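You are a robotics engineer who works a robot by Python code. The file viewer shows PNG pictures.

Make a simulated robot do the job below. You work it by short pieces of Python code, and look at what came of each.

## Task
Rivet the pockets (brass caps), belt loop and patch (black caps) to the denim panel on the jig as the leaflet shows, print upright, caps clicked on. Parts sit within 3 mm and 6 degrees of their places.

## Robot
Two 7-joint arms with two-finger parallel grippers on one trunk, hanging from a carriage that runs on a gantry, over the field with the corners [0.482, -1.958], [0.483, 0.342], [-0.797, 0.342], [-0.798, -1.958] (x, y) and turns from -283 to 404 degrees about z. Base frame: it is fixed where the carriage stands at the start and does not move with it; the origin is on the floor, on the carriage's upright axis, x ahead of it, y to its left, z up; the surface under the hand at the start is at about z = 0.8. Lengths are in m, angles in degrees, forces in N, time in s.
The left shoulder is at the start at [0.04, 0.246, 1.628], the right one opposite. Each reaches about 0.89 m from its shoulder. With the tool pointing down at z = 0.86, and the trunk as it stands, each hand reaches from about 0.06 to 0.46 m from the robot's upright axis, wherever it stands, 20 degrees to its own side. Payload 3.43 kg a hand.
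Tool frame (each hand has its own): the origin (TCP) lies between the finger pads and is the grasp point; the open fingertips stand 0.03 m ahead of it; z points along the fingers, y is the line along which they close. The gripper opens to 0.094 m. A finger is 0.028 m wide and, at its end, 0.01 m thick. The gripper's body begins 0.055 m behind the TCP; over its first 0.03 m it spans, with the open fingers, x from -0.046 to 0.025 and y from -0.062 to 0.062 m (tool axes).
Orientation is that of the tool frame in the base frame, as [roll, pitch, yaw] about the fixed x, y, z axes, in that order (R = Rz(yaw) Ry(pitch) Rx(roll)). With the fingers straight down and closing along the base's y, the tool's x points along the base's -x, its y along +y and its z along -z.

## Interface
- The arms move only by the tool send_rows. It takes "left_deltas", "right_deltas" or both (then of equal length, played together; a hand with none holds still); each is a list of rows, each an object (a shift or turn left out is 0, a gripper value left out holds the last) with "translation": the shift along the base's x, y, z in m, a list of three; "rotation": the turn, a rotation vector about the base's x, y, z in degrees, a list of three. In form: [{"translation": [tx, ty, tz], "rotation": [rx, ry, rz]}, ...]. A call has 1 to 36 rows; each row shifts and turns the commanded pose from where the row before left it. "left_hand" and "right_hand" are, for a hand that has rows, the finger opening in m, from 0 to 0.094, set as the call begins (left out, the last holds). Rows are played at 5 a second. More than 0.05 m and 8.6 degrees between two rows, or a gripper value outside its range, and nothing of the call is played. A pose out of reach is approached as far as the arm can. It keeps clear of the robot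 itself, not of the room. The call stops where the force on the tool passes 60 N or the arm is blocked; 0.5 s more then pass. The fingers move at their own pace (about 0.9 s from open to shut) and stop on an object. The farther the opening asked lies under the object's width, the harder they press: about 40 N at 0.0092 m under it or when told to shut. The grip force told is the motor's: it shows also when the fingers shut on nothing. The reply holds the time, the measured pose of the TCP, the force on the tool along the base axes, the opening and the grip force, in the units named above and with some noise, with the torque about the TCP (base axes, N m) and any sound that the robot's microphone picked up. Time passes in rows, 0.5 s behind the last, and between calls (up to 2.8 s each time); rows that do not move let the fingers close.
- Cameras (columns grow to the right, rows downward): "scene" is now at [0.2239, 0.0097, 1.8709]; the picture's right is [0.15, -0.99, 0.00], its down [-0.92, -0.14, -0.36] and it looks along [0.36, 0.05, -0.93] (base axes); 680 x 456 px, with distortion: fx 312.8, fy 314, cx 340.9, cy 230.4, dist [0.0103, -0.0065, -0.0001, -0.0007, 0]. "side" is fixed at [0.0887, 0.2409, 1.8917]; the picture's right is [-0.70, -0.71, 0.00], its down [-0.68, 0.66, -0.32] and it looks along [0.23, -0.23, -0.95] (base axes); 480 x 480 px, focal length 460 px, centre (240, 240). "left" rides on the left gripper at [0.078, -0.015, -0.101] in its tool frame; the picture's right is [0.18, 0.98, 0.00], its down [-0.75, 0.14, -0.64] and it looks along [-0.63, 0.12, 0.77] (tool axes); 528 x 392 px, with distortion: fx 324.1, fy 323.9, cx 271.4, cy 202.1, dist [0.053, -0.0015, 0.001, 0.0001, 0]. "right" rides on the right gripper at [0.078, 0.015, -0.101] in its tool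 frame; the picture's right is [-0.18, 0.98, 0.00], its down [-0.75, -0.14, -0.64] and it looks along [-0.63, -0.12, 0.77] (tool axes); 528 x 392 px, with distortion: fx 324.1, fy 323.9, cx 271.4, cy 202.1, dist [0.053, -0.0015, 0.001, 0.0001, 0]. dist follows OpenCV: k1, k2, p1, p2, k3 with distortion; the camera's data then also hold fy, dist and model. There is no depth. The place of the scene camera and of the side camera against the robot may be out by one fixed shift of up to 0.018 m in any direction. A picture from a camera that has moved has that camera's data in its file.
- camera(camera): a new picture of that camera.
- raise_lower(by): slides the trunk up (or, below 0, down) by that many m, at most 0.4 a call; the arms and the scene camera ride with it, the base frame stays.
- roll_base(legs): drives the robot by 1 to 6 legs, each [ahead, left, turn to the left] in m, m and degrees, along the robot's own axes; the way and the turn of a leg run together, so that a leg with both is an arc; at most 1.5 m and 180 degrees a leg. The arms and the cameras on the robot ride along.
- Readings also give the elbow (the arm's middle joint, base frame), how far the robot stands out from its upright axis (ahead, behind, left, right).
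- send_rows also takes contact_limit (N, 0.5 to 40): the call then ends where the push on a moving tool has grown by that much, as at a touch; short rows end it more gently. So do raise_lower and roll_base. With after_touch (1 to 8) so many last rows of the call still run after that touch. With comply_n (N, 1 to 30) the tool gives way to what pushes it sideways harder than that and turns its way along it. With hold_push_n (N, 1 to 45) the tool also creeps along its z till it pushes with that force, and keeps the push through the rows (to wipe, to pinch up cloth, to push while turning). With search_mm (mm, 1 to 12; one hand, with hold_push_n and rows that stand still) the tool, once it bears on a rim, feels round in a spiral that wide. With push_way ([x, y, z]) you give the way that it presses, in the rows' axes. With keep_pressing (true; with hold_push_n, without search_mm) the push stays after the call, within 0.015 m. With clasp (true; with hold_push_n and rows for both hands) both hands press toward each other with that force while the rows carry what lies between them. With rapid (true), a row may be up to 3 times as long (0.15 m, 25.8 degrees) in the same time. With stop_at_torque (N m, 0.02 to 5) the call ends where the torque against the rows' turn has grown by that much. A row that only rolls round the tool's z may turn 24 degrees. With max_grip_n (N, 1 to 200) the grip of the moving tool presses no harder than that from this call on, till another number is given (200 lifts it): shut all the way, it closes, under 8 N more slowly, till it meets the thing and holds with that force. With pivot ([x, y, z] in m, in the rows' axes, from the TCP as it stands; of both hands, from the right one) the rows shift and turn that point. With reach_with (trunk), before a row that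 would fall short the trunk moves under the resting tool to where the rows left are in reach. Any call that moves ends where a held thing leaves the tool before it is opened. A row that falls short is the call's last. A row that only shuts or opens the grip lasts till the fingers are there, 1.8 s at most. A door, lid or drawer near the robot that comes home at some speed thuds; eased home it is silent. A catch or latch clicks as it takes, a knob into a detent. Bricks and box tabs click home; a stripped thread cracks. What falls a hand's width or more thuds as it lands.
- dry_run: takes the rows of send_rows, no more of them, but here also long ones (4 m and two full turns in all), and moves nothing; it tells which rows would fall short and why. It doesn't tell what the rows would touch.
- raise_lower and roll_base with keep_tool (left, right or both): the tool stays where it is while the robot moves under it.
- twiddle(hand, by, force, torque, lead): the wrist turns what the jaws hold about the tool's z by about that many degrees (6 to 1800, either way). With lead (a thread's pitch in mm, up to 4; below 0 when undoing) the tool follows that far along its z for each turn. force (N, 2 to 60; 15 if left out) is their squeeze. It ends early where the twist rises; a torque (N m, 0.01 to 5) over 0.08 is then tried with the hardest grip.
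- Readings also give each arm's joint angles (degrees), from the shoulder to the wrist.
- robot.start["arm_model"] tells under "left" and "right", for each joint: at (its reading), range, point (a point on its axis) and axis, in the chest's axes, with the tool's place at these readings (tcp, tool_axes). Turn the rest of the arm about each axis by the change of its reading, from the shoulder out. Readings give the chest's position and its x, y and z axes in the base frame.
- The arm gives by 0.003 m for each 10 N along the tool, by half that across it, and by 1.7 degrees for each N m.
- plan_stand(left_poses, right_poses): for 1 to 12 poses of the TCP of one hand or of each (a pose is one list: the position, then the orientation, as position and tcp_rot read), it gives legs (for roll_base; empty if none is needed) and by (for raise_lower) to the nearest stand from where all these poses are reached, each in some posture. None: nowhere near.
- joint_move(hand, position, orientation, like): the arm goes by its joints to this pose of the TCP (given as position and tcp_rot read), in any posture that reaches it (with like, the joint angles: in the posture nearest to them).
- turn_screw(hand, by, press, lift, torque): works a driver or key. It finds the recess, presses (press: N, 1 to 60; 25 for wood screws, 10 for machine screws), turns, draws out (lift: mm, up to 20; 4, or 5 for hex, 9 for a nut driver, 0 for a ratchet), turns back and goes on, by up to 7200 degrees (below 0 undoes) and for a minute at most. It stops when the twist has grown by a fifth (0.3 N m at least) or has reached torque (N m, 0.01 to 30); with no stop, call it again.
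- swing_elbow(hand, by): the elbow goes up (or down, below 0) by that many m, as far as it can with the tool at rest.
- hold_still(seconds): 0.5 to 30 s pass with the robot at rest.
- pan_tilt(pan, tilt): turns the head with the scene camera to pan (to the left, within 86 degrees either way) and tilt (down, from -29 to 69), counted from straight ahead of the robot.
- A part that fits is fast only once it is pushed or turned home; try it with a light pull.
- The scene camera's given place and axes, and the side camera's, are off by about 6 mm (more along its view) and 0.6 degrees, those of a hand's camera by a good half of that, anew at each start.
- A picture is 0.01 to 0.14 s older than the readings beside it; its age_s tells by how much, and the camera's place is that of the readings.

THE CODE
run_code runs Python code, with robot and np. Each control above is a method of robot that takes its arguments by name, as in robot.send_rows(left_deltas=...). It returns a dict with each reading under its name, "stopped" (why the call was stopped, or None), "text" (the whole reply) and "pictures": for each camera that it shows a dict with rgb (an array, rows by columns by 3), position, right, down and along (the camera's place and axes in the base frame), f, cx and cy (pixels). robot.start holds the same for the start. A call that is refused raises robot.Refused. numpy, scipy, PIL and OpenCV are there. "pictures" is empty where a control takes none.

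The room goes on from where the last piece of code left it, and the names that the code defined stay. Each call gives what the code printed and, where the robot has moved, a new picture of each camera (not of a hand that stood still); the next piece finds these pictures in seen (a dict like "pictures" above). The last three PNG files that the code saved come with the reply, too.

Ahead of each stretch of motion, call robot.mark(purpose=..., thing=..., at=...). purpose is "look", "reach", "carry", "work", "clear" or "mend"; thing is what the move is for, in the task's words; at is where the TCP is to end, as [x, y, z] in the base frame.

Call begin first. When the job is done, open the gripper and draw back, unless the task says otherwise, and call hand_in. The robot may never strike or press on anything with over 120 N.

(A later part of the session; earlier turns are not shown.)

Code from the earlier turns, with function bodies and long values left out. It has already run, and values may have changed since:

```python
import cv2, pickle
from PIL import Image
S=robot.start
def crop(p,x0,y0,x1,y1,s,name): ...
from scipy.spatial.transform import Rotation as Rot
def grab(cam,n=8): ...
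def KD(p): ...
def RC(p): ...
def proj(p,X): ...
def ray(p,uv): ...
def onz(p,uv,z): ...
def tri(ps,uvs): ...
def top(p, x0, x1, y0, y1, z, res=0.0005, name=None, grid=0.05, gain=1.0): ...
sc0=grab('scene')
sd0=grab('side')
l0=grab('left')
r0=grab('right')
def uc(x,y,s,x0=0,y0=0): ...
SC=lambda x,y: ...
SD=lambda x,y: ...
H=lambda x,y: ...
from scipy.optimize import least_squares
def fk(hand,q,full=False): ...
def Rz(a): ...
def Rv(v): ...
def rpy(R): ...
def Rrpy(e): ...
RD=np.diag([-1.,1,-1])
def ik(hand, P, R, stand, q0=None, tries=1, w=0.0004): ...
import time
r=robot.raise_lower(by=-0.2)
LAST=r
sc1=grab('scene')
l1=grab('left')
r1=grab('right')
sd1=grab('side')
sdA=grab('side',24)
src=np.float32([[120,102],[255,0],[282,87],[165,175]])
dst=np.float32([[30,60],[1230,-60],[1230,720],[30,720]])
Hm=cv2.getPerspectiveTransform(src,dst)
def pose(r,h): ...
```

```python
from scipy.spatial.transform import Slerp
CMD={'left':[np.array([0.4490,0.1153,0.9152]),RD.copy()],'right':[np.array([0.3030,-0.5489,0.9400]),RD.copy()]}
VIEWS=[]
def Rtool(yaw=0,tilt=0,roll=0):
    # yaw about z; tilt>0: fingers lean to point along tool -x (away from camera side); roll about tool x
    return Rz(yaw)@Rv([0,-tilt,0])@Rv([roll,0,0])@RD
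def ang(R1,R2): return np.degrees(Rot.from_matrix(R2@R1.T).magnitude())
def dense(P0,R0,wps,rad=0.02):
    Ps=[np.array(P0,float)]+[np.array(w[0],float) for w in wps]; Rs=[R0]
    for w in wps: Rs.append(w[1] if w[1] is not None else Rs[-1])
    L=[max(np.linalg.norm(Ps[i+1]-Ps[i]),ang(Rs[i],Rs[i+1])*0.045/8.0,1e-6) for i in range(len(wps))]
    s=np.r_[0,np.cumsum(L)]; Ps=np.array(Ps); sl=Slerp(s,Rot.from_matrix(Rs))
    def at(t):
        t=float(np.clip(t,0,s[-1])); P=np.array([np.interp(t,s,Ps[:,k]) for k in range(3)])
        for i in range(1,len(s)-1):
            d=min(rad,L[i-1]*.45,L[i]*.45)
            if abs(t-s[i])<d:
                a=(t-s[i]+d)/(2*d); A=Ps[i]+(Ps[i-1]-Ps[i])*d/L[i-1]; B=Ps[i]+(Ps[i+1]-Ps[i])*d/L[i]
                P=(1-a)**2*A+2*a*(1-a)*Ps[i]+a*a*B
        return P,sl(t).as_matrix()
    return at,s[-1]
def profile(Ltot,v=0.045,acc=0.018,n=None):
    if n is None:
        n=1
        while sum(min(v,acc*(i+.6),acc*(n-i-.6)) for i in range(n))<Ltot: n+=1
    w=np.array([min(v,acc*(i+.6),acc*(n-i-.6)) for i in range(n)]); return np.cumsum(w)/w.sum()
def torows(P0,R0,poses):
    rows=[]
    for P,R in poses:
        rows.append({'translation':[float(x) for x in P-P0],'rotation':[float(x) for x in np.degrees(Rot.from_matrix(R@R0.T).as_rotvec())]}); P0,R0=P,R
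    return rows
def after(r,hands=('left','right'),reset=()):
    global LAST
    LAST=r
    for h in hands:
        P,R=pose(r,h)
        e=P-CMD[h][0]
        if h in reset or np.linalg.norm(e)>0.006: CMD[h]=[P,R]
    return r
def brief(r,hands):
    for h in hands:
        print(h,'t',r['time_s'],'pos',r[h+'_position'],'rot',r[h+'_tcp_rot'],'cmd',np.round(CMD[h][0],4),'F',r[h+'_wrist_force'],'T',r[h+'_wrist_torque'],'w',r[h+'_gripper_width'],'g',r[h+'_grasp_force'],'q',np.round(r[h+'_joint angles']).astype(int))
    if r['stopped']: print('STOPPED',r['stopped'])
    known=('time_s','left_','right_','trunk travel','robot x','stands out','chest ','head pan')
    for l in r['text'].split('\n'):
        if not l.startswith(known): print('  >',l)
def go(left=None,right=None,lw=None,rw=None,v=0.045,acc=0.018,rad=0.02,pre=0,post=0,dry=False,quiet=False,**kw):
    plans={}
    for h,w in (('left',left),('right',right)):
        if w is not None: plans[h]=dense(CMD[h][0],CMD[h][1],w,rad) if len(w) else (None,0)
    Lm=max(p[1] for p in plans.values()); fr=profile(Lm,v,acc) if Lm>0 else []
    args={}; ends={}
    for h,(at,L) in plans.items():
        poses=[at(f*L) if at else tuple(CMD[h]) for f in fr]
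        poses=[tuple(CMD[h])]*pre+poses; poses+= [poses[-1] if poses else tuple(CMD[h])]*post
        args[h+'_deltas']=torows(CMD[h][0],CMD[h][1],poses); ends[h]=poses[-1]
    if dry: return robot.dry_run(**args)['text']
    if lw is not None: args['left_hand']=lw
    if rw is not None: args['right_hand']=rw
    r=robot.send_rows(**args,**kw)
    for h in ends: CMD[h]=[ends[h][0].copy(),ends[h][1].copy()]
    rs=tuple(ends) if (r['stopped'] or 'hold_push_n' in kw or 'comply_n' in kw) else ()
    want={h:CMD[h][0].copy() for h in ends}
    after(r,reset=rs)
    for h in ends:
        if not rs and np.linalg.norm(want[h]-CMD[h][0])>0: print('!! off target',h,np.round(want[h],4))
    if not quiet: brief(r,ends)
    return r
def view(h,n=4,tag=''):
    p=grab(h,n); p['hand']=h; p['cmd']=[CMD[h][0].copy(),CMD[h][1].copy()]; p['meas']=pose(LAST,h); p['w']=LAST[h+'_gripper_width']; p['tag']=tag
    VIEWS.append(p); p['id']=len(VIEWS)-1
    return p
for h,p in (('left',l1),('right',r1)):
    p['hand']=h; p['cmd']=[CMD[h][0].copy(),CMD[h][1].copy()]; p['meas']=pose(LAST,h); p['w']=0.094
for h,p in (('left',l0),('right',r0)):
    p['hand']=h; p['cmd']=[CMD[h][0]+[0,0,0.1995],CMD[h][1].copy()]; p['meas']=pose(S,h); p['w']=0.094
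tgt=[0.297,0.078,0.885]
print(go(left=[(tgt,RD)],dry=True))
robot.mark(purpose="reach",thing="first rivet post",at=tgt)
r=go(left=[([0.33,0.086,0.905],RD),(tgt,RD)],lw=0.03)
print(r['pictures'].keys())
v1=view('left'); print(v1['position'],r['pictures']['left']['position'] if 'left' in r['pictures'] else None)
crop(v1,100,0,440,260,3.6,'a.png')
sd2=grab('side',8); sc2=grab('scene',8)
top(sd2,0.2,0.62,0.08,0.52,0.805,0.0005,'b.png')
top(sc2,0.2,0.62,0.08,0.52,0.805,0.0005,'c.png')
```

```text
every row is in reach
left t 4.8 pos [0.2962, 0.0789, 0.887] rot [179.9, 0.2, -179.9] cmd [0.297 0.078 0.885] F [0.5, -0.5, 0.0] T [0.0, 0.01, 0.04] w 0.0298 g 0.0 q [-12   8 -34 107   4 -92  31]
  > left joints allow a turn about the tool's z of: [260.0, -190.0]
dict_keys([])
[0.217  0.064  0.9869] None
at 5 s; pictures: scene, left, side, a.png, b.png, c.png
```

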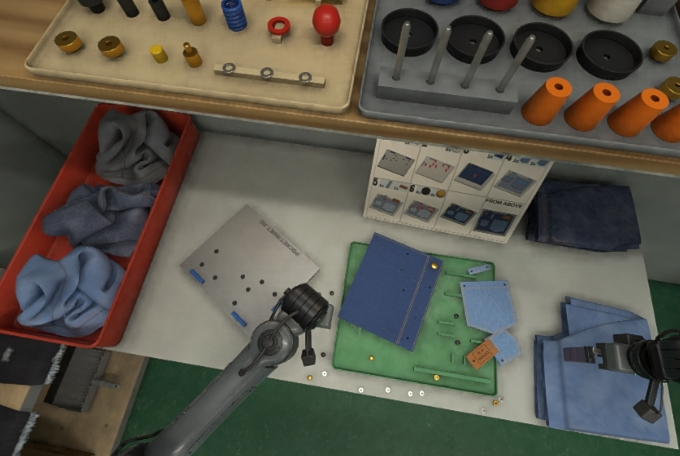

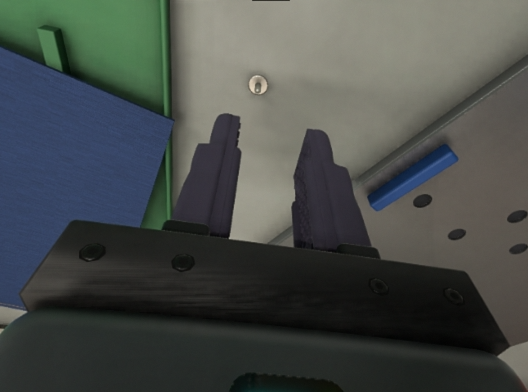

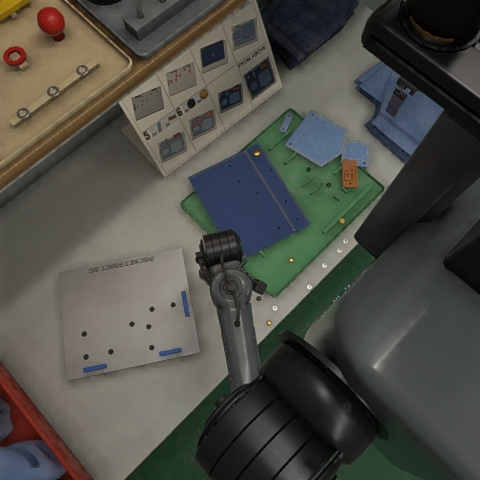

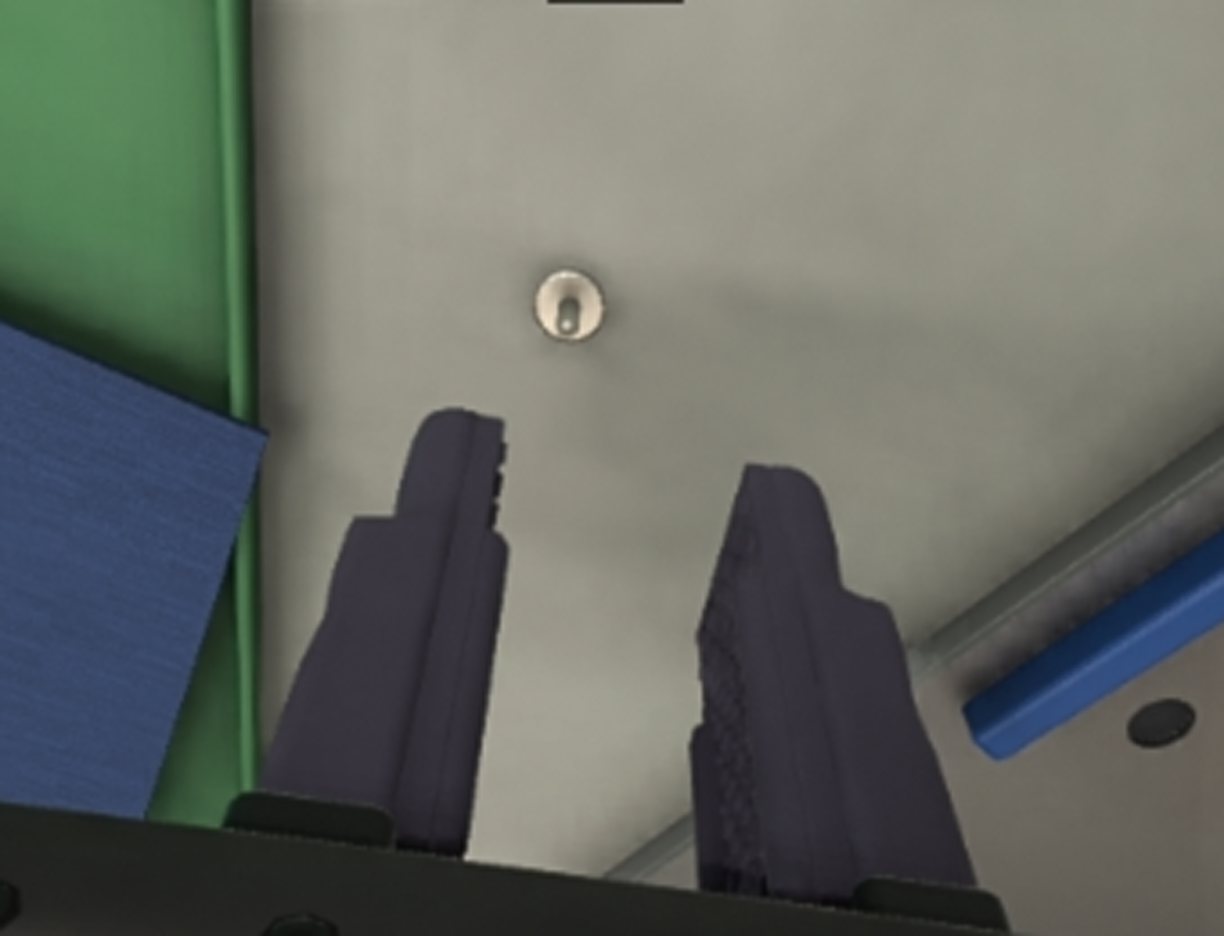

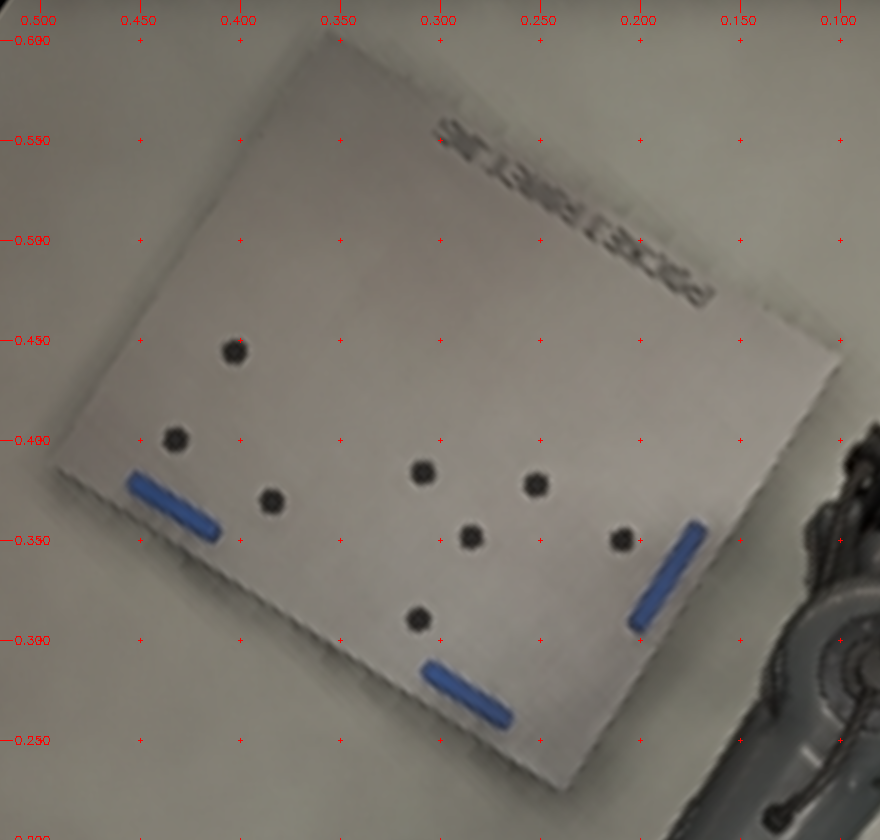

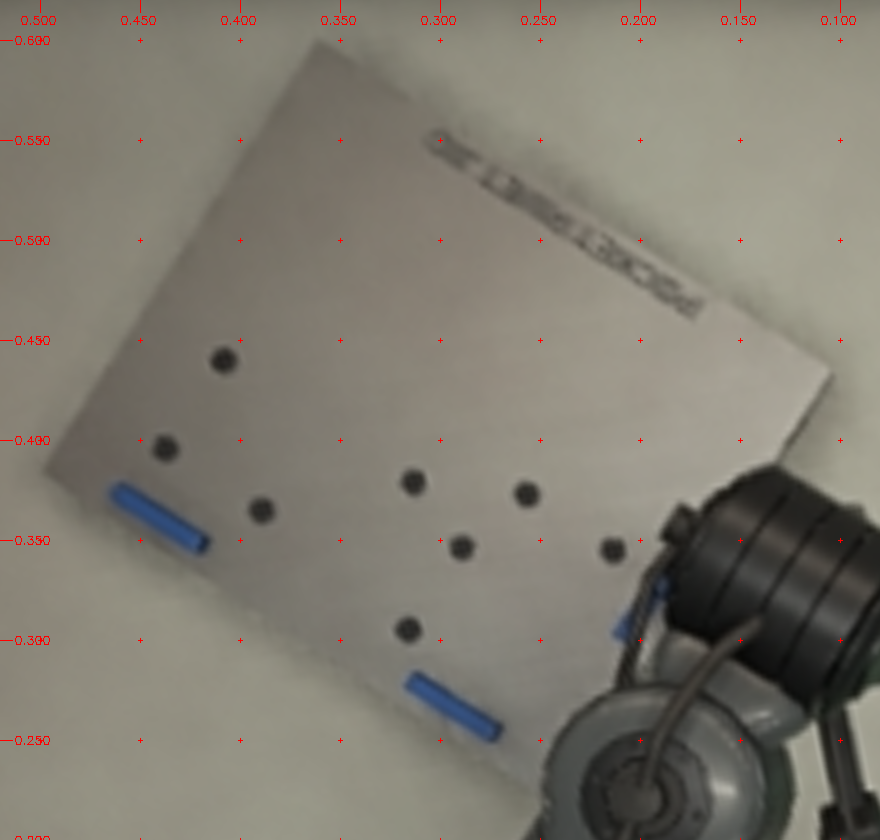

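```python
def gray(p): return p['rgb'].astype(np.float32).mean(2)
def blob(p,uv,r,sign=-1,it=3):
    g=gray(p); uv=np.array(uv,float)
    for k in range(it):
        x0,y0=int(round(uv[0])),int(round(uv[1])); R=int(r+3)
        ys,xs=np.mgrid[max(y0-R,0):min(y0+R+1,g.shape[0]),max(x0-R,0):min(x0+R+1,g.shape[1])]
        w=g[ys,xs]; d=np.hypot(xs-uv[0],ys-uv[1])
        bg=np.median(w[(d>r)&(d<r+2.5)]); a=sign*(w-bg); a[d>r]=0
        m=np.percentile(a[d<r*.5+.6],70) if r>5 else a.max()
        a=np.clip((a-0.2*m)/(0.65*m),0,1)
        uv=np.array([(a*xs).sum(),(a*ys).sum()])/a.sum()
    return uv
JH0={'c1':(0.345,0.213),'c2':(0.373,0.256),'l2':(0.346,0.289),'l1':(0.305,0.315),'p1':(0.379,0.313),'t1':(0.365,0.389),'t2':(0.396,0.437),'p2':(0.440,0.408)}
OBS=[]  # (view, name, uv, sigma)
for n,(x,y) in JH0.items():
    OBS.append((sc2,'J'+n,blob(sc2,proj(sc2,[x,y,0.805])[0],4),0.15))
    OBS.append((sd2,'J'+n,blob(sd2,proj(sd2,[x+.005,y-.004,0.805])[0],4.5),0.15))
for n,uv in (('c1',(422,201)),('c2',(457,234)),('l2',(517,216)),('p1',(518,248))):
    OBS.append((v1,'J'+n,blob(v1,uv,11),0.4))
OBS.append((l0,'Jp2',blob(l0,(505,56),9),0.3))
for o in OBS[-5:]: print(o[1],o[2])
def sheet(items,name,half=14,s=10,cols=6):
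    T=[]
    for it in items:
        p,uv=it[0],it[1]; im=cv2.copyMakeBorder(p['rgb'],half,half,half,half,cv2.BORDER_CONSTANT)
        x0,y0=int(round(uv[0])),int(round(uv[1]))
        c=im[y0:y0+2*half+1,x0:x0+2*half+1].astype(float); c=np.clip((c-c.min())*255/(c.max()-c.min()+1),0,255).astype(np.uint8)
        c=cv2.resize(c,None,fx=s,fy=s,interpolation=cv2.INTER_CUBIC)
        q=((np.array(uv)-[x0,y0])+half+.5)*s-.5
        cv2.drawMarker(c,(int(round(q[0])),int(round(q[1]))),(255,0,0),cv2.MARKER_CROSS,14,1)
        cv2.putText(c,'%s %.1f %.1f'%(it[2] if len(it)>2 else '',uv[0],uv[1]),(3,14),0,0.45,(255,255,0),1); T.append(c)
    while len(T)%cols: T.append(np.zeros_like(T[0]))
    Image.fromarray(np.vstack([np.hstack(T[i:i+cols]) for i in range(0,len(T),cols)])).save(name)
cand=[(l1,(167,103),'L-f'),(l1,(168.5,156),'L-b'),(l1,(372,140),'L+f'),(l1,(353.5,184),'L+b'),
(v1,(239.3,116),'v-f'),(v1,(307,128.5),'v+f'),(v1,(293,176),'v+b'),(v1,(174.3,120),'panelBL'),
(r1,(151,146),'R-f'),(r1,(173.5,194),'R-b'),(r1,(375.5,106),'R+f'),(r1,(374.3,163),'R+b'),
(l0,(131.8,94.3),'panelFL'),(l1,(48,191),'panelFL'),(l0,(405,162),'jigFL'),(l1,(239.7,58),'jigFR')]
sheet(cand,'a.png',half=10,s=14,cols=4)
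crop(v1,240,65,280,105,20,'b.png')
```

```text
Jc1 [422.06720537 200.51530174]
Jc2 [456.48343873 234.06332226]
Jl2 [516.92526115 216.11643413]
Jp1 [518.14540338 248.45172853]
Jp2 [504.74038848  55.57461476]
at 5 s; pictures: a.png, b.png
```

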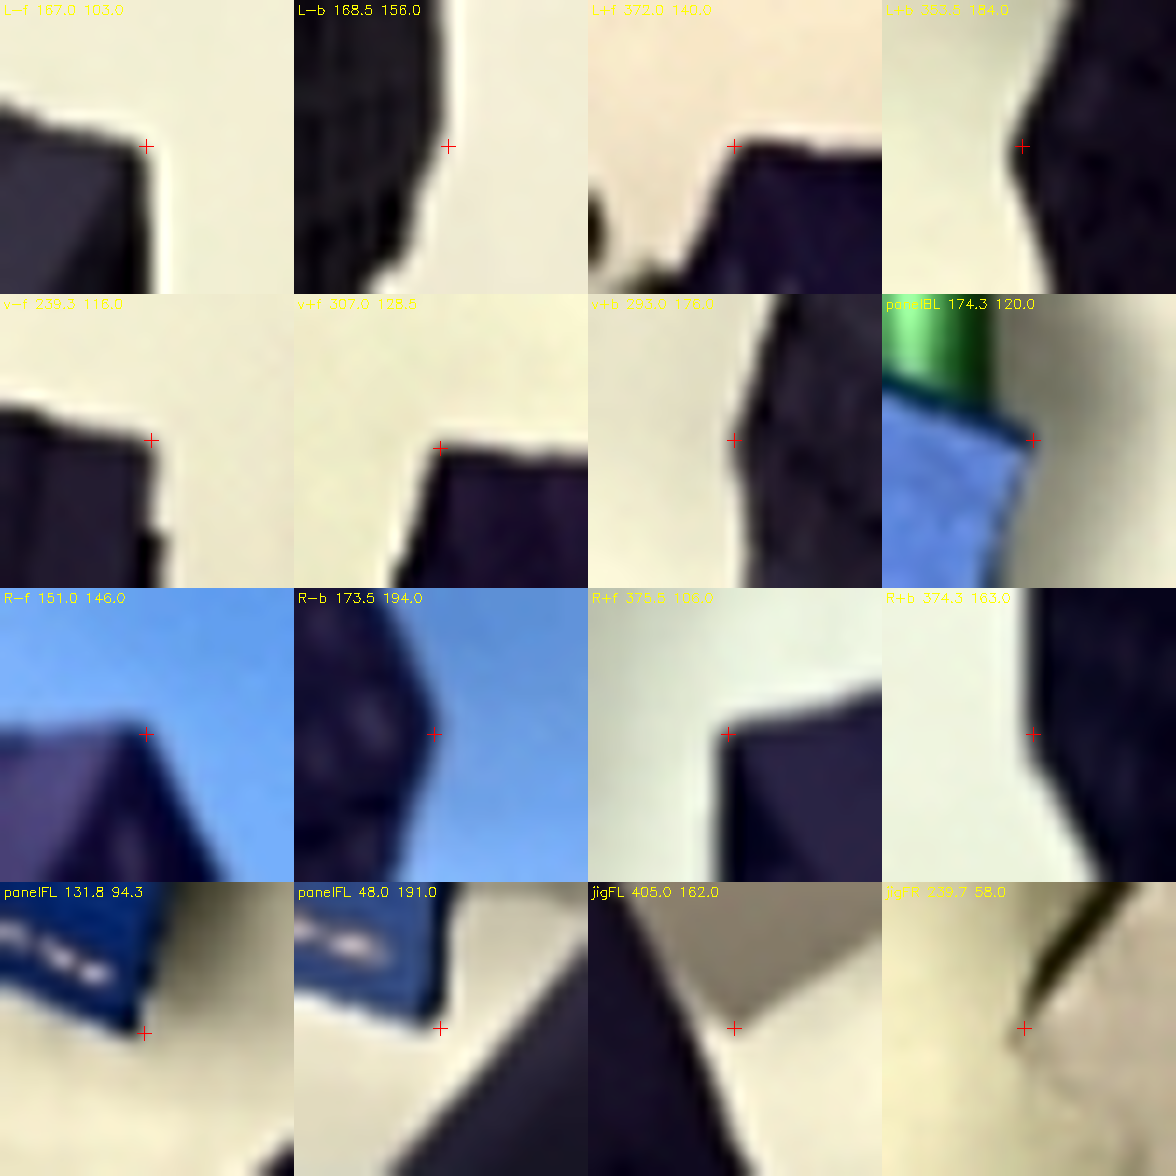

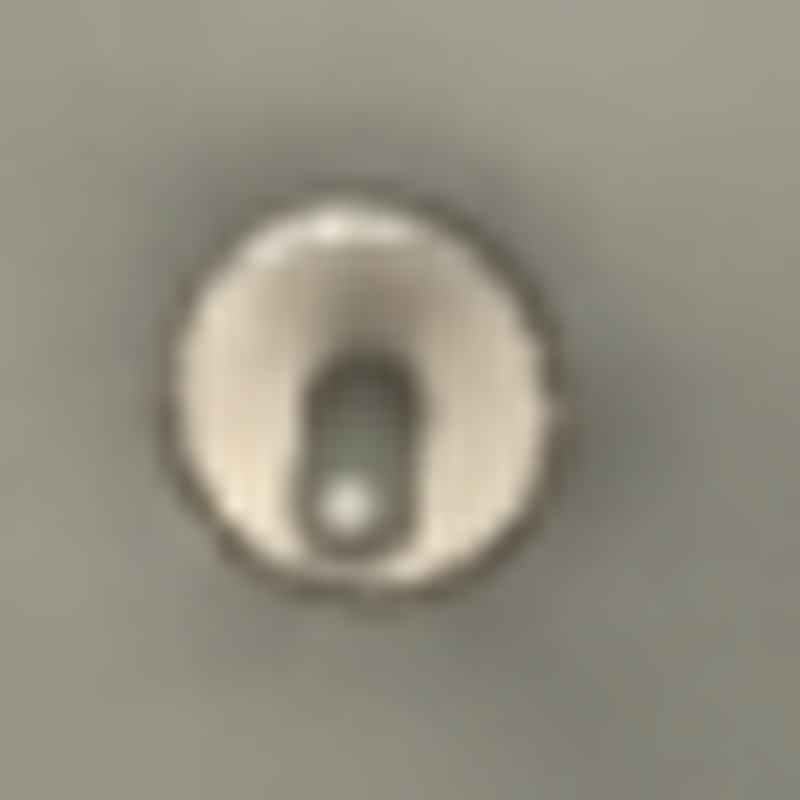

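```python
from scipy.sparse import lil_matrix
for p in (sc0,sc1,sc2): p['cam']='scene'
for p in (sd0,sd1,sd2,sdA): p['cam']='side'
def nomT(h):
    s=1 if h=='left' else -1
    t=np.array([0.078,-0.015*s,-0.101]); al=np.array([-0.6315,0.1172*s,0.7665]); al/=np.linalg.norm(al)
    rt=np.cross([0,0,1.],al); rt/=np.linalg.norm(rt); rt*=np.sign(rt[1]); dn=np.cross(al,rt)
    return t,np.array([rt,dn,al])
NOM={h:nomT(h) for h in ('left','right')}
print(NOM)
CAL={k:np.zeros(6) for k in ('left','right','scene','side')}
def toolpose(p):
    # mean of the two noisy readings (reply, picture)
    t,Rc=NOM[p['hand']]; R2=RC(p).T@Rc; P2=p['position']-R2@t
    P1,R1=p['meas']; Rm=Rot.from_matrix([R1,R2]).mean().as_matrix()
    return (P1+(p['position']-Rm@t))/2,Rm
def cam_of(p,cal=None,dp=None,tool=None):
    cal=cal or CAL; q={k:p[k] for k in ('f','cx','cy','rgb') }
    for k in ('fy','dist'):
        if k in p: q[k]=p[k]
    if 'hand' in p:
        h=p['hand']; c=cal[h]; t,Rc=NOM[h]
        if tool is None:
            if 'tp' not in p: p['tp']=toolpose(p)
            P,R=p['tp']
            if dp is None: dp=p.get('dp')
            if dp is not None: P=P+dp[:3]; R=Rv(dp[3:])@R
        else: P,R=tool
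        M=(R@Rv(c[3:])@Rc.T).T; q['position']=P+R@(t+c[:3]); q['P']=P; q['R']=R
    else:
        c=cal[p['cam']]; M=(Rv(c[3:])@RC(p).T).T; q['position']=p['position']+c[:3]
        if dp is None: dp=p.get('dp')
        if dp is not None: q['position']=q['position']+dp[:3]; M=(Rv(dp[3:])@M.T).T
    q['right'],q['down'],q['along']=M
    return q
def tcam(p,cal=None): return cam_of(p,cal,tool=(np.zeros(3),np.eye(3)))
FOBS=[(l1,-1,1,(167.0,102.8)),(l1,-1,-1,(168.2,155.0)),(l1,1,1,(372.2,139.6)),(l1,1,-1,(352.6,184.3)),
(v1,-1,1,(239.5,116.1)),(v1,1,1,(306.8,128.2)),(v1,1,-1,(292.8,176.0)),
(r1,-1,1,(150.6,144.9)),(r1,-1,-1,(174.1,193.6)),(r1,1,1,(374.7,105.5)),(r1,1,-1,(374.0,163.8))]
# more scene points
OBS+= [(l0,'panFL',np.array([131.0,94.3]),.5),(l1,'panFL',np.array([47.2,191.0]),.5),(sc1,'panFL',proj(sc1,[0.5708,-0.0372,0.8])[0],.5),(sd0,'panFL',SD(91,440),.5),
 (v1,'panBL',np.array([174.2,120.6]),.5),(sc1,'panBL',proj(sc1,[0.3125,0.0335,0.8])[0],.5),(sd0,'panBL',SD(335,865),.5),
 (l0,'JFL',np.array([405,162.]),.7),(sc2,'JFL',proj(sc2,[0.601,0.361,0.805])[0],.6),(sd2,'JFL',proj(sd2,[0.6065,0.3565,0.805])[0],.6),
 (l1,'JFR',np.array([239.2,58.6]),.7),(sc2,'JFR',proj(sc2,[0.4345,0.103,0.805])[0],.6),(sd2,'JFR',proj(sd2,[0.4415,0.0975,0.805])[0],.6),
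 (v1,'post0',np.array([257.6,84.6]),.4),(sc1,'post0',blob(sc1,proj(sc1,[0.285,0.08,0.8])[0],4,1),.3),(sd1,'post0',blob(sd1,proj(sd1,[0.29,0.077,0.8])[0],4,1),.3)]
def addblob(name,X,views,rs,sig=0.25,sign=-1,off={}):
    for p,r_ in zip(views,rs):
        uv=off.get(id(p)); 
        if uv is None: uv=proj(p,np.array(X)+(np.array([.007,-.005,0]) if p.get('cam')=='side' else 0))[0]
        OBS.append((p,name,blob(p,uv,r_,sign),sig))
addblob('panH1',[0.517,-0.140,0.8],[l0,sc1,sd0],[5,2,2.5],0.3,off={id(l0):H(76,77)})
addblob('pokH1',[0.448,-0.303,0.8],[r0,sc0,sc1,sd0],[4,2,2,2.2],0.3,off={id(r0):H(1128,237)})
addblob('loopH1',[0.494,-0.324,0.8],[r0,sc0,sc1,sd0],[4,1.8,2,2.2],0.3,off={id(r0):H(1075,315)})
addblob('blk2',[0.362,-0.283,0.8],[r0,sc0,sc1,sd0],[9,3.5,4,4],0.3,off={id(r0):H(1198,56)})
addblob('blk0',[0.372,0.059,0.8],[sc0,sc1,sd0],[3.5,4,4],0.2)
addblob('blk1',[0.213,0.056,0.8],[sc0,sc1,sd0],[3.5,4,4],0.2)
addblob('blk3',[0.295,-0.287,0.8],[sc0,sc1,sd0],[3.5,4,4],0.2)
OBS+=[(r0,'coinA',H(884,64),.7),(r1,'coinA',uc(217,160,5,380,0),.5),(r0,'coinB',H(936,88),.7),(r1,'coinB',uc(257,448,5,380,0),.5)] if False else []
sheet([(o[0],o[2],o[1]) for o in OBS if o[1][0]!='J' or o[1][1]=='F'],'a.png',half=8,s=9,cols=8)
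PT={}; FING=np.array([0.0125,0.030,0.0]); ZPRI={}
def BA(verbose=True):
    global FING
    names=sorted(set(o[1] for o in OBS)); vs=[]
    for o in OBS:
        if not any(o[0] is v for v in vs) and o[0].get('cam')!='side': vs.append(o[0])
    vi={id(v):i for i,v in enumerate(vs)}; ni={n:i for i,n in enumerate(names)}; ks=list(CAL)
    for n in names:
        if n not in PT:
            o=[o for o in OBS if o[1]==n][0]; PT[n]=onz(cam_of(o[0]),o[2],0.805)[0]
    x0=np.r_[np.concatenate([CAL[k] for k in ks]),FING,ZJ,np.concatenate([v.get('dp',np.zeros(6)) for v in vs]),np.concatenate([PT[n] for n in names])]
    o1=28; o2=o1+6*len(vs)
    byv={}
    for o in OBS: byv.setdefault(id(o[0]),[]).append(o)
    def un(x): return {k:x[6*i:6*i+6] for i,k in enumerate(ks)},x[24:27],x[27],x[o1:o2].reshape(-1,6),x[o2:].reshape(-1,3)
    def f(x,det=False):
        cal,fg,zj,dps,X=un(x); R=[]; D=[]
        for k,os_ in byv.items():
            p=os_[0][0]; c=cam_of(p,cal,dps[vi[k]] if k in vi else np.zeros(6))
            e=proj(c,[X[ni[o[1]]] for o in os_])-np.array([o[2] for o in os_])
            R.append((e/np.array([o[3] for o in os_])[:,None]).ravel())
            if det: D+=[(p.get('cam',p.get('hand')),p.get('id',''),o[1],np.round(ee,2)) for o,ee in zip(os_,e) if np.linalg.norm(ee)>2*o[3]]
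        for p,sy,sx,uv in FOBS:
            e=proj(tcam(p,cal),[sx*fg[0],sy*(p['w']/2+fg[2]),fg[1]])[0]-uv; R.append(e/0.5)
            if det and np.linalg.norm(e)>0.8: D.append(('fing',p['hand'],sy,sx,np.round(e,2)))
        for k in ks:
            sg=[.003]*3+[.4]*3 if k in ('left','right') else [.012]*3+[.6]*3
            R.append(cal[k]/sg)
        R.append((fg-[0.013,0.030,0])/[.002,.0007,.0005])
        for v,d in zip(vs,dps): R.append(d/([.0004]*3+[.06]*3 if 'hand' in v else [.0006]*3+[.03]*3))
        R.append(np.array([(X[ni[n]][2]-zj)/0.0001 for n in names if n[0]=='J']))
        R.append(np.array([(X[ni[n]][2]-z)/s for n,(z,s) in ZPRI.items() if n in ni]))
        R.append((X[:,2]-0.805)/0.03)
        return D if det else np.concatenate(R)
    sc=np.r_[np.tile([.001]*3+[.1]*3,4),[.001]*4,np.tile([.001]*3+[.1]*3,len(vs)),[.001]*(3*len(names))]
    o=least_squares(f,x0,x_scale=sc,loss='soft_l1',f_scale=2.0,max_nfev=15)
    cal,fg,zj,dps,X=un(o.x); sd=np.sqrt(np.diag(np.linalg.pinv(o.jac.T@o.jac)))
    CAL.update(cal); FING=fg.copy(); globals()['ZJ']=zj
    for v,d in zip(vs,dps): v['dp']=d.copy()
    for n in names: PT[n]=X[ni[n]].copy()
    if verbose:
        print('cost',o.cost,len(o.fun),'fing',np.round(fg*1000,2),'ZJ',round(zj,4),'+-',round(sd[27],4))
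        for i,k in enumerate(ks): print(k,np.round(cal[k]*[1e3,1e3,1e3,1,1,1],2),np.round(sd[6*i:6*i+6]*[1e3,1e3,1e3,1,1,1],2))
        for n in names: print(n,np.round(PT[n],4),np.round(sd[o2+3*ni[n]:o2+3*ni[n]+3]*1e3,1))
        for d in f(o.x,True): print(d)
ZJ=0.805
t=time.time(); BA(); print(time.time()-t)
```

```text
{'left': (array([ 0.078, -0.015, -0.101]), array([[ 0.18247394,  0.98321069, -0.        ],
       [-0.75361203,  0.13986275, -0.64226733],
       [-0.63148411,  0.11719705,  0.76648071]])), 'right': (array([ 0.078,  0.015, -0.101]), array([[-0.18247394,  0.98321069, -0.        ],
       [-0.75361203, -0.13986275, -0.64226733],
       [-0.63148411, -0.11719705,  0.76648071]]))}
cost 106.63746423072419 243 fing [13.65 30.4   0.52] ZJ 0.805 +- 0.0024
left [ 1.52  0.61 -5.38 -0.34 -0.03 -0.28] [0.7  0.64 1.09 0.2  0.22 0.16]
right [-3.79  1.37  6.81 -0.21  0.2  -0.05] [0.71 0.91 0.99 0.3  0.25 0.19]
scene [ 1.08 -0.64  0.73 -0.25  0.01  0.11] [4.1  3.82 3.07 0.21 0.25 0.17]
side [-0.9  -0.71  1.97  0.02  0.19  0.02] [6.83 5.62 4.86 0.27 0.36 0.17]
JFL [0.5994 0.354  0.805 ] [2.3 2.1 2.4]
JFR [0.436  0.0961 0.805 ] [1.1 1.  2.4]
Jc1 [0.3459 0.2085 0.8049] [1.2 1.4 2.4]
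Jc2 [0.3736 0.2519 0.8049] [1.3 1.5 2.4]
Jl1 [0.306  0.3108 0.805 ] [1.3 1.7 2.4]
Jl2 [0.3472 0.2845 0.805 ] [1.3 1.6 2.4]
Jp1 [0.3795 0.3088 0.805 ] [1.4 1.7 2.4]
Jp2 [0.4398 0.4026 0.8049] [1.6 2.  2.4]
Jt1 [0.3652 0.3842 0.8049] [1.5 1.9 2.4]
Jt2 [0.396  0.4323 0.8049] [1.6 2.1 2.4]
blk0 [0.3728 0.0556 0.804 ] [1.4 1.3 4.4]
blk1 [0.2142 0.0517 0.8036] [1.2 1.4 4.6]
blk2 [ 0.3655 -0.288   0.7993] [1.5 1.6 3.2]
blk3 [ 0.2971 -0.2894  0.8069] [1.6 2.4 5.4]
loopH1 [ 0.4939 -0.3251  0.8062] [1.9 1.7 3.5]
panBL [0.3147 0.0276 0.8052] [1.8 1.7 3.8]
panFL [ 0.567  -0.0427  0.809 ] [2.1 1.6 2.6]
panH1 [ 0.5164 -0.1433  0.806 ] [2.1 2.2 4.4]
pokH1 [ 0.4492 -0.305   0.8072] [1.7 1.6 3.4]
post0 [0.2863 0.0749 0.8031] [1.5 1.4 6.8]
('side', '', 'JFL', array([1.48, 0.13]))
('left', 0, 'post0', array([0.48, 4.27]))
('left', '', 'Jp2', array([0.45, 0.79]))
('left', '', 'panFL', array([-1.08,  0.13]))
('scene', '', 'panFL', array([0.79, 0.72]))
('side', '', 'post0', array([ 0.55, -1.02]))
('fing', 'left', -1, -1, array([-0.67,  1.06]))
4.464660167694092
at 5 s; pictures: a.png
```

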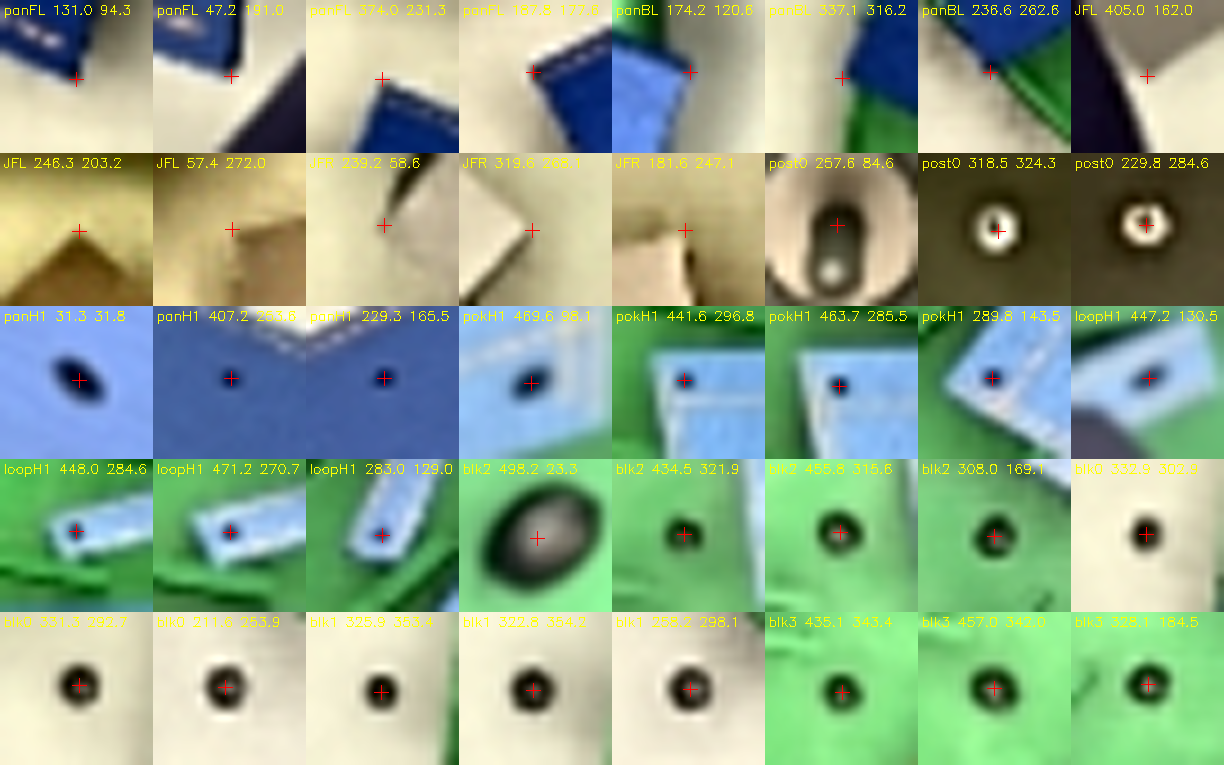

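```python
OBS=[(o[0],o[1],o[2],(1.0 if (o[1]=='post0' and 'hand' not in o[0]) else o[3])) for o in OBS]
BA(False); print(PT['post0'],ZJ)
c=cam_of(v1)
for z in (0.794,0.797,0.80): print(onz(c,[257.6,84.6],z))
X=onz(c,[257.6,84.6],0.797)[0]
tgt=[X[0]+0.008,X[1],0.845]
r=go(left=[(tgt,RD)],lw=0.022)
v2=view('left')
crop(v2,170,60,370,220,6,'a.png')
```

```text
[0.28750365 0.07048992 0.79998785] 0.8103593533465734
[[0.28974233 0.07062552 0.794     ]]
[[0.28862358 0.0705538  0.797     ]]
[[0.28750484 0.07048209 0.8       ]]
left t 5.9 pos [0.2937, 0.0709, 0.8451] rot [179.9, 0.2, -179.9] cmd [0.2966 0.0706 0.845 ] F [0.2, 0.6, -0.6] T [0.0, 0.02, 0.04] w 0.0216 g 0.1 q [-11   8 -35 100   4 -86  31]
  > left joints allow a turn about the tool's z of: [350.0, -160.0]
at 6 s; pictures: scene, left, side, a.png
```

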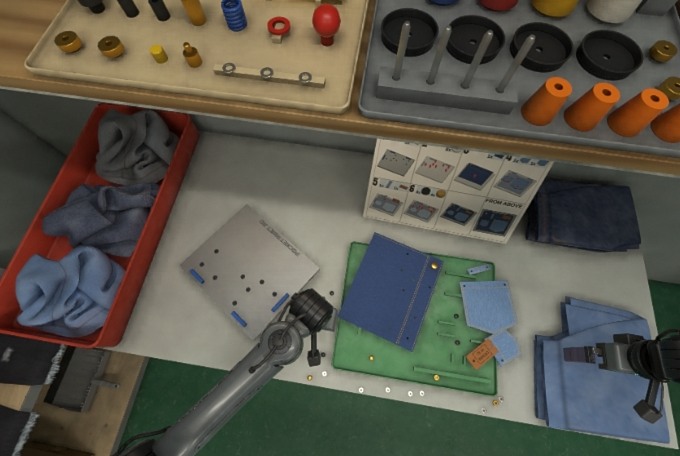

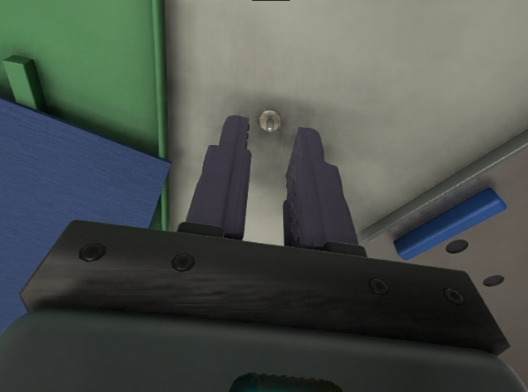

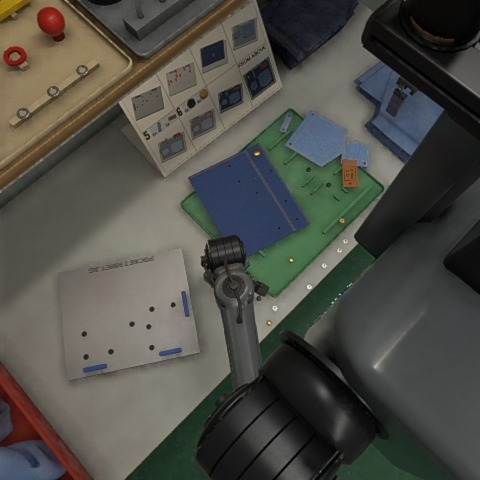

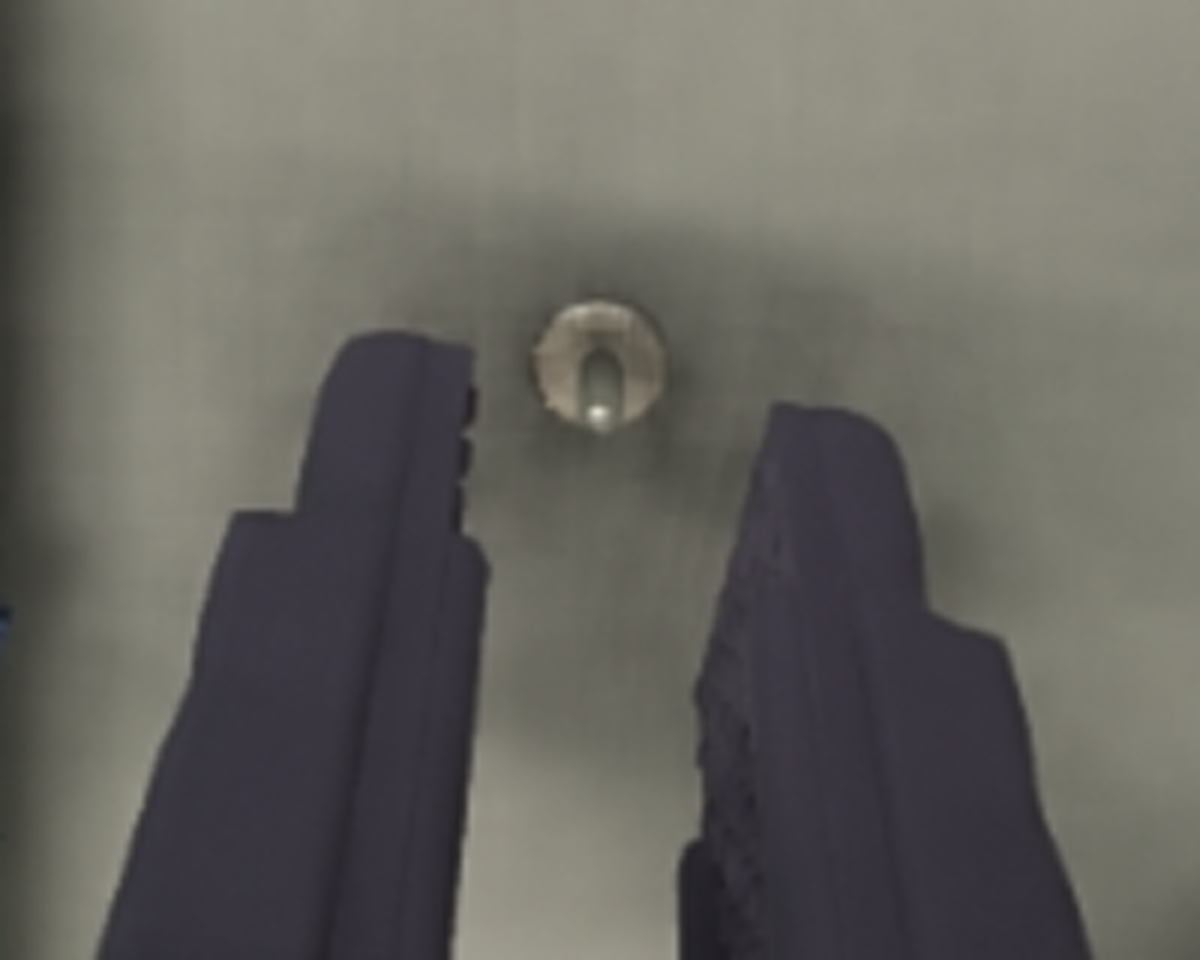

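```python
for p in (l0,l1,v1,v2,r0,r1):
    t,Rc=NOM[p['hand']]; R2=RC(p).T@Rc; P2=p['position']-R2@t
    print(np.round(p['cmd'][0],4),p['meas'][0],np.round(P2,4),np.round(rpy(R2),2),np.round(rpy(p['meas'][1]),2))
t,Rc=NOM['left']; p=seen['left']; R2=RC(p).T@Rc; print(np.round(p['position']-R2@t,4))
print(LAST['text'])
q=LAST['left_joint angles']; P,T=fk('left',q); print(P+LAST['chest position'])
OBS+=[(v2,'post0',uc(599,366,6,170,60),.4),(v2,'Jc1',blob(v2,(457,247),13),.4),(v2,'Jc2',blob(v2,(493,281),12),.4),(v2,'panBL',np.array([171.3,161.5]),.8)]
FOBS+=[(v2,-1,1,uc(474,347,6,170,60)),(v2,1,1,uc(772,403,6,170,60)),(v2,1,-1,uc(694,694,6,170,60))]
sheet([(o[0],o[2],o[1]) for o in OBS[-4:]],'a.png',half=16,s=9,cols=4)
BA()
```

```text
[0.449  0.1153 1.1147] [0.4493 0.1159 1.1143] [0.4481 0.1162 1.1149] [ 1.8000e+02  1.0000e-02 -1.7993e+02] [ 1.799e+02  1.000e-01 -1.799e+02]
[0.449  0.1153 0.9152] [0.4493 0.1151 0.9165] [0.4486 0.1164 0.9157] [ 1.7994e+02  5.0000e-02 -1.7992e+02] [ 1.799e+02  1.000e-01 -1.799e+02]
[0.297 0.078 0.885] [0.2962 0.0789 0.887 ] [0.2951 0.0792 0.886 ] [ 1.7999e+02  9.0000e-02 -1.7984e+02] [ 179.9    0.2 -179.9]
[0.2966 0.0706 0.845 ] [0.2937 0.0709 0.8451] [0.2943 0.0721 0.8447] [-1.7996e+02 -7.0000e-02 -1.7990e+02] [ 179.9    0.2 -179.9]
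[ 0.303  -0.5489  1.1395] [ 0.3024 -0.5496  1.1402] [ 0.3035 -0.5492  1.1402] [-1.7996e+02  4.0000e-02  1.7991e+02] [-179.9    0.  -180. ]
[ 0.303  -0.5489  0.94  ] [ 0.3036 -0.5485  0.9409] [ 0.3035 -0.5495  0.9403] [-1.7997e+02 -1.0000e-02  1.7998e+02] [-179.9    0.  -180. ]
[0.2943 0.0721 0.8447]
time_s: 5.9
left_position: [0.2937, 0.0709, 0.8451]
left_tcp_rot: [179.9, 0.2, -179.9]
left_wrist_force: [0.2, 0.6, -0.6]
left_wrist_torque: [0.0, 0.02, 0.04]
left_gripper_width: 0.0216
left_grasp_force: 0.1
left_joint angles: [-11.3, 7.6, -34.6, 99.6, 4.0, -86.0, 31.4]
left_elbow: [-0.0016, 0.2749, 1.0895]
right_position: [0.3036, -0.5487, 0.9406]
right_tcp_rot: [-179.9, 0.0, -180.0]
right_wrist_force: [0.7, 0.1, 0.4]
right_wrist_torque: [0.0, 0.0, -0.01]
right_gripper_width: 0.0942
right_grasp_force: 0.0
right_joint angles: [-8.4, 79.2, -21.7, 94.4, -60.5, -12.9, 92.3]
right_elbow: [0.0587, -0.5782, 1.3491]
left joints allow a turn about the tool's z of: [350.0, -160.0]
trunk travel left (down, up): [-0.581, 0.2]
robot x, y, heading: [0.0022, -0.002, -0.2]
stands out: [0.349, 0.094, 0.343, 0.641]
chest position: [0.0007, -0.0001, 1.4277]
chest axes: [[1.0, 0.0, 0.0], [0.0, 1.0, 0.0], [0.0, 0.0, 1.0]]
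head pan, tilt: [8.7, 68.8]
[0.29487    0.07063807 0.84473263]
cost 20.930913446646652 263 fing [13.78 29.99  0.77] ZJ 0.8107 +- 0.0012
left [ 2.3   1.91 -7.    0.22 -0.07 -0.22] [0.53 0.48 0.94 0.14 0.16 0.14]
right [-3.3   1.68  5.98 -0.17  0.11  0.05] [0.6  0.88 0.87 0.29 0.21 0.18]
scene [ 7.9  -3.75 -8.23 -0.34  0.31  0.37] [3.87 3.32 2.51 0.2  0.24 0.15]
side [  1.55  -7.69 -12.22  -0.05   0.15   0.21] [6.46 5.27 3.83 0.26 0.35 0.15]
JFL [0.5947 0.3474 0.8107] [1.6 1.3 1.2]
JFR [0.434  0.0938 0.8107] [0.8 0.6 1.2]
Jc1 [0.3446 0.2018 0.8107] [0.8 0.6 1.2]
Jc2 [0.3716 0.2442 0.8107] [0.9 0.7 1.2]
Jl1 [0.3051 0.3018 0.8107] [0.9 0.9 1.2]
Jl2 [0.3455 0.276  0.8107] [0.9 0.8 1.2]
Jp1 [0.3772 0.3    0.8107] [1.  0.8 1.2]
Jp2 [0.4362 0.3927 0.8107] [1.2 1.  1.2]
Jt1 [0.3629 0.374  0.8107] [1.1 1.  1.2]
Jt2 [0.3929 0.4214 0.8107] [1.2 1.1 1.2]
blk0 [0.3738 0.0504 0.8006] [1.2 0.7 3.8]
blk1 [0.2164 0.0459 0.7997] [0.8 0.8 3.9]
blk2 [ 0.3665 -0.2886  0.8007] [1.2 1.3 2.9]
blk3 [ 0.3003 -0.293   0.8019] [1.3 2.1 5. ]
loopH1 [ 0.4946 -0.3255  0.8071] [1.7 1.5 3.3]
panBL [0.3138 0.0244 0.8119] [1.3 0.6 2.2]
panFL [ 0.5623 -0.0426  0.8169] [1.5 1.2 2.1]
panH1 [ 0.5133 -0.1439  0.8131] [1.7 1.8 3.6]
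pokH1 [ 0.4499 -0.3055  0.8085] [1.5 1.4 3.1]
post0 [0.2872 0.0706 0.8001] [1.4 0.4 3.3]
at 6 s; pictures: a.png
```

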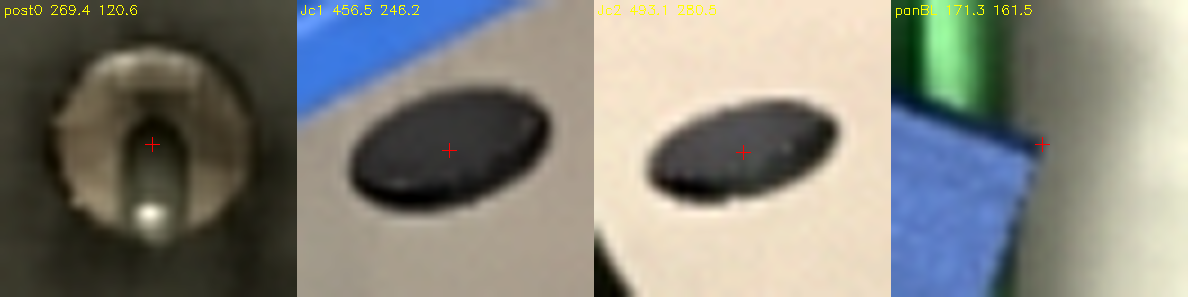

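```python
def sync(h,p=None):
    # best estimate of the actual pose -> start of next rows
    p=p or view(h,3)
    P,R=toolpose(p); CMD[h][0]=P.copy(); 
    if ang(R,CMD[h][1])>0.25: CMD[h][1]=R
    return p
def intool(p,X):
    c=cam_of(p); return c['R'].T@(np.array(X)-c['P'])
sync('left',v2)
c=cam_of(v2); X=onz(c,uc(599,366,6,170,60),0.8002)[0]; print(X,intool(v2,X))
d=intool(v2,X)
dx=-(d[0]-0.009); dy=d[1]
rows=[{'translation':[dx,dy,-0.005]}]+[{'translation':[0,0,-0.003]}]*2+[{'translation':[0,0,-0.0015]}]*7+[{'translation':[0,0,0.003]}]
r=robot.send_rows(left_deltas=rows,contact_limit=2.5,after_touch=1)
after(r,reset=('left',)); brief(r,['left'])
v3=view('left'); sync('left',v3); print(CMD['left'][0])
crop(v3,200,80,340,190,8,'a.png')
```

```text
[0.28717706 0.07059776 0.8002    ] [ 0.00710712 -0.00085128  0.04479329]
left t 8.5 pos [0.2963, 0.071, 0.8328] rot [179.9, 0.2, -179.9] cmd [0.2963 0.071  0.8328] F [-0.4, 0.8, -0.1] T [0.0, -0.02, 0.0] w 0.0216 g 0.0 q [-11   7 -34  97   4 -84  31]
  > left joints allow a turn about the tool's z of: [350.0, -140.0]
  > a touch in row 8; it went on from row 11
[0.29694771 0.07068708 0.83192746]
at 8 s; pictures: scene, left, side, a.png
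```

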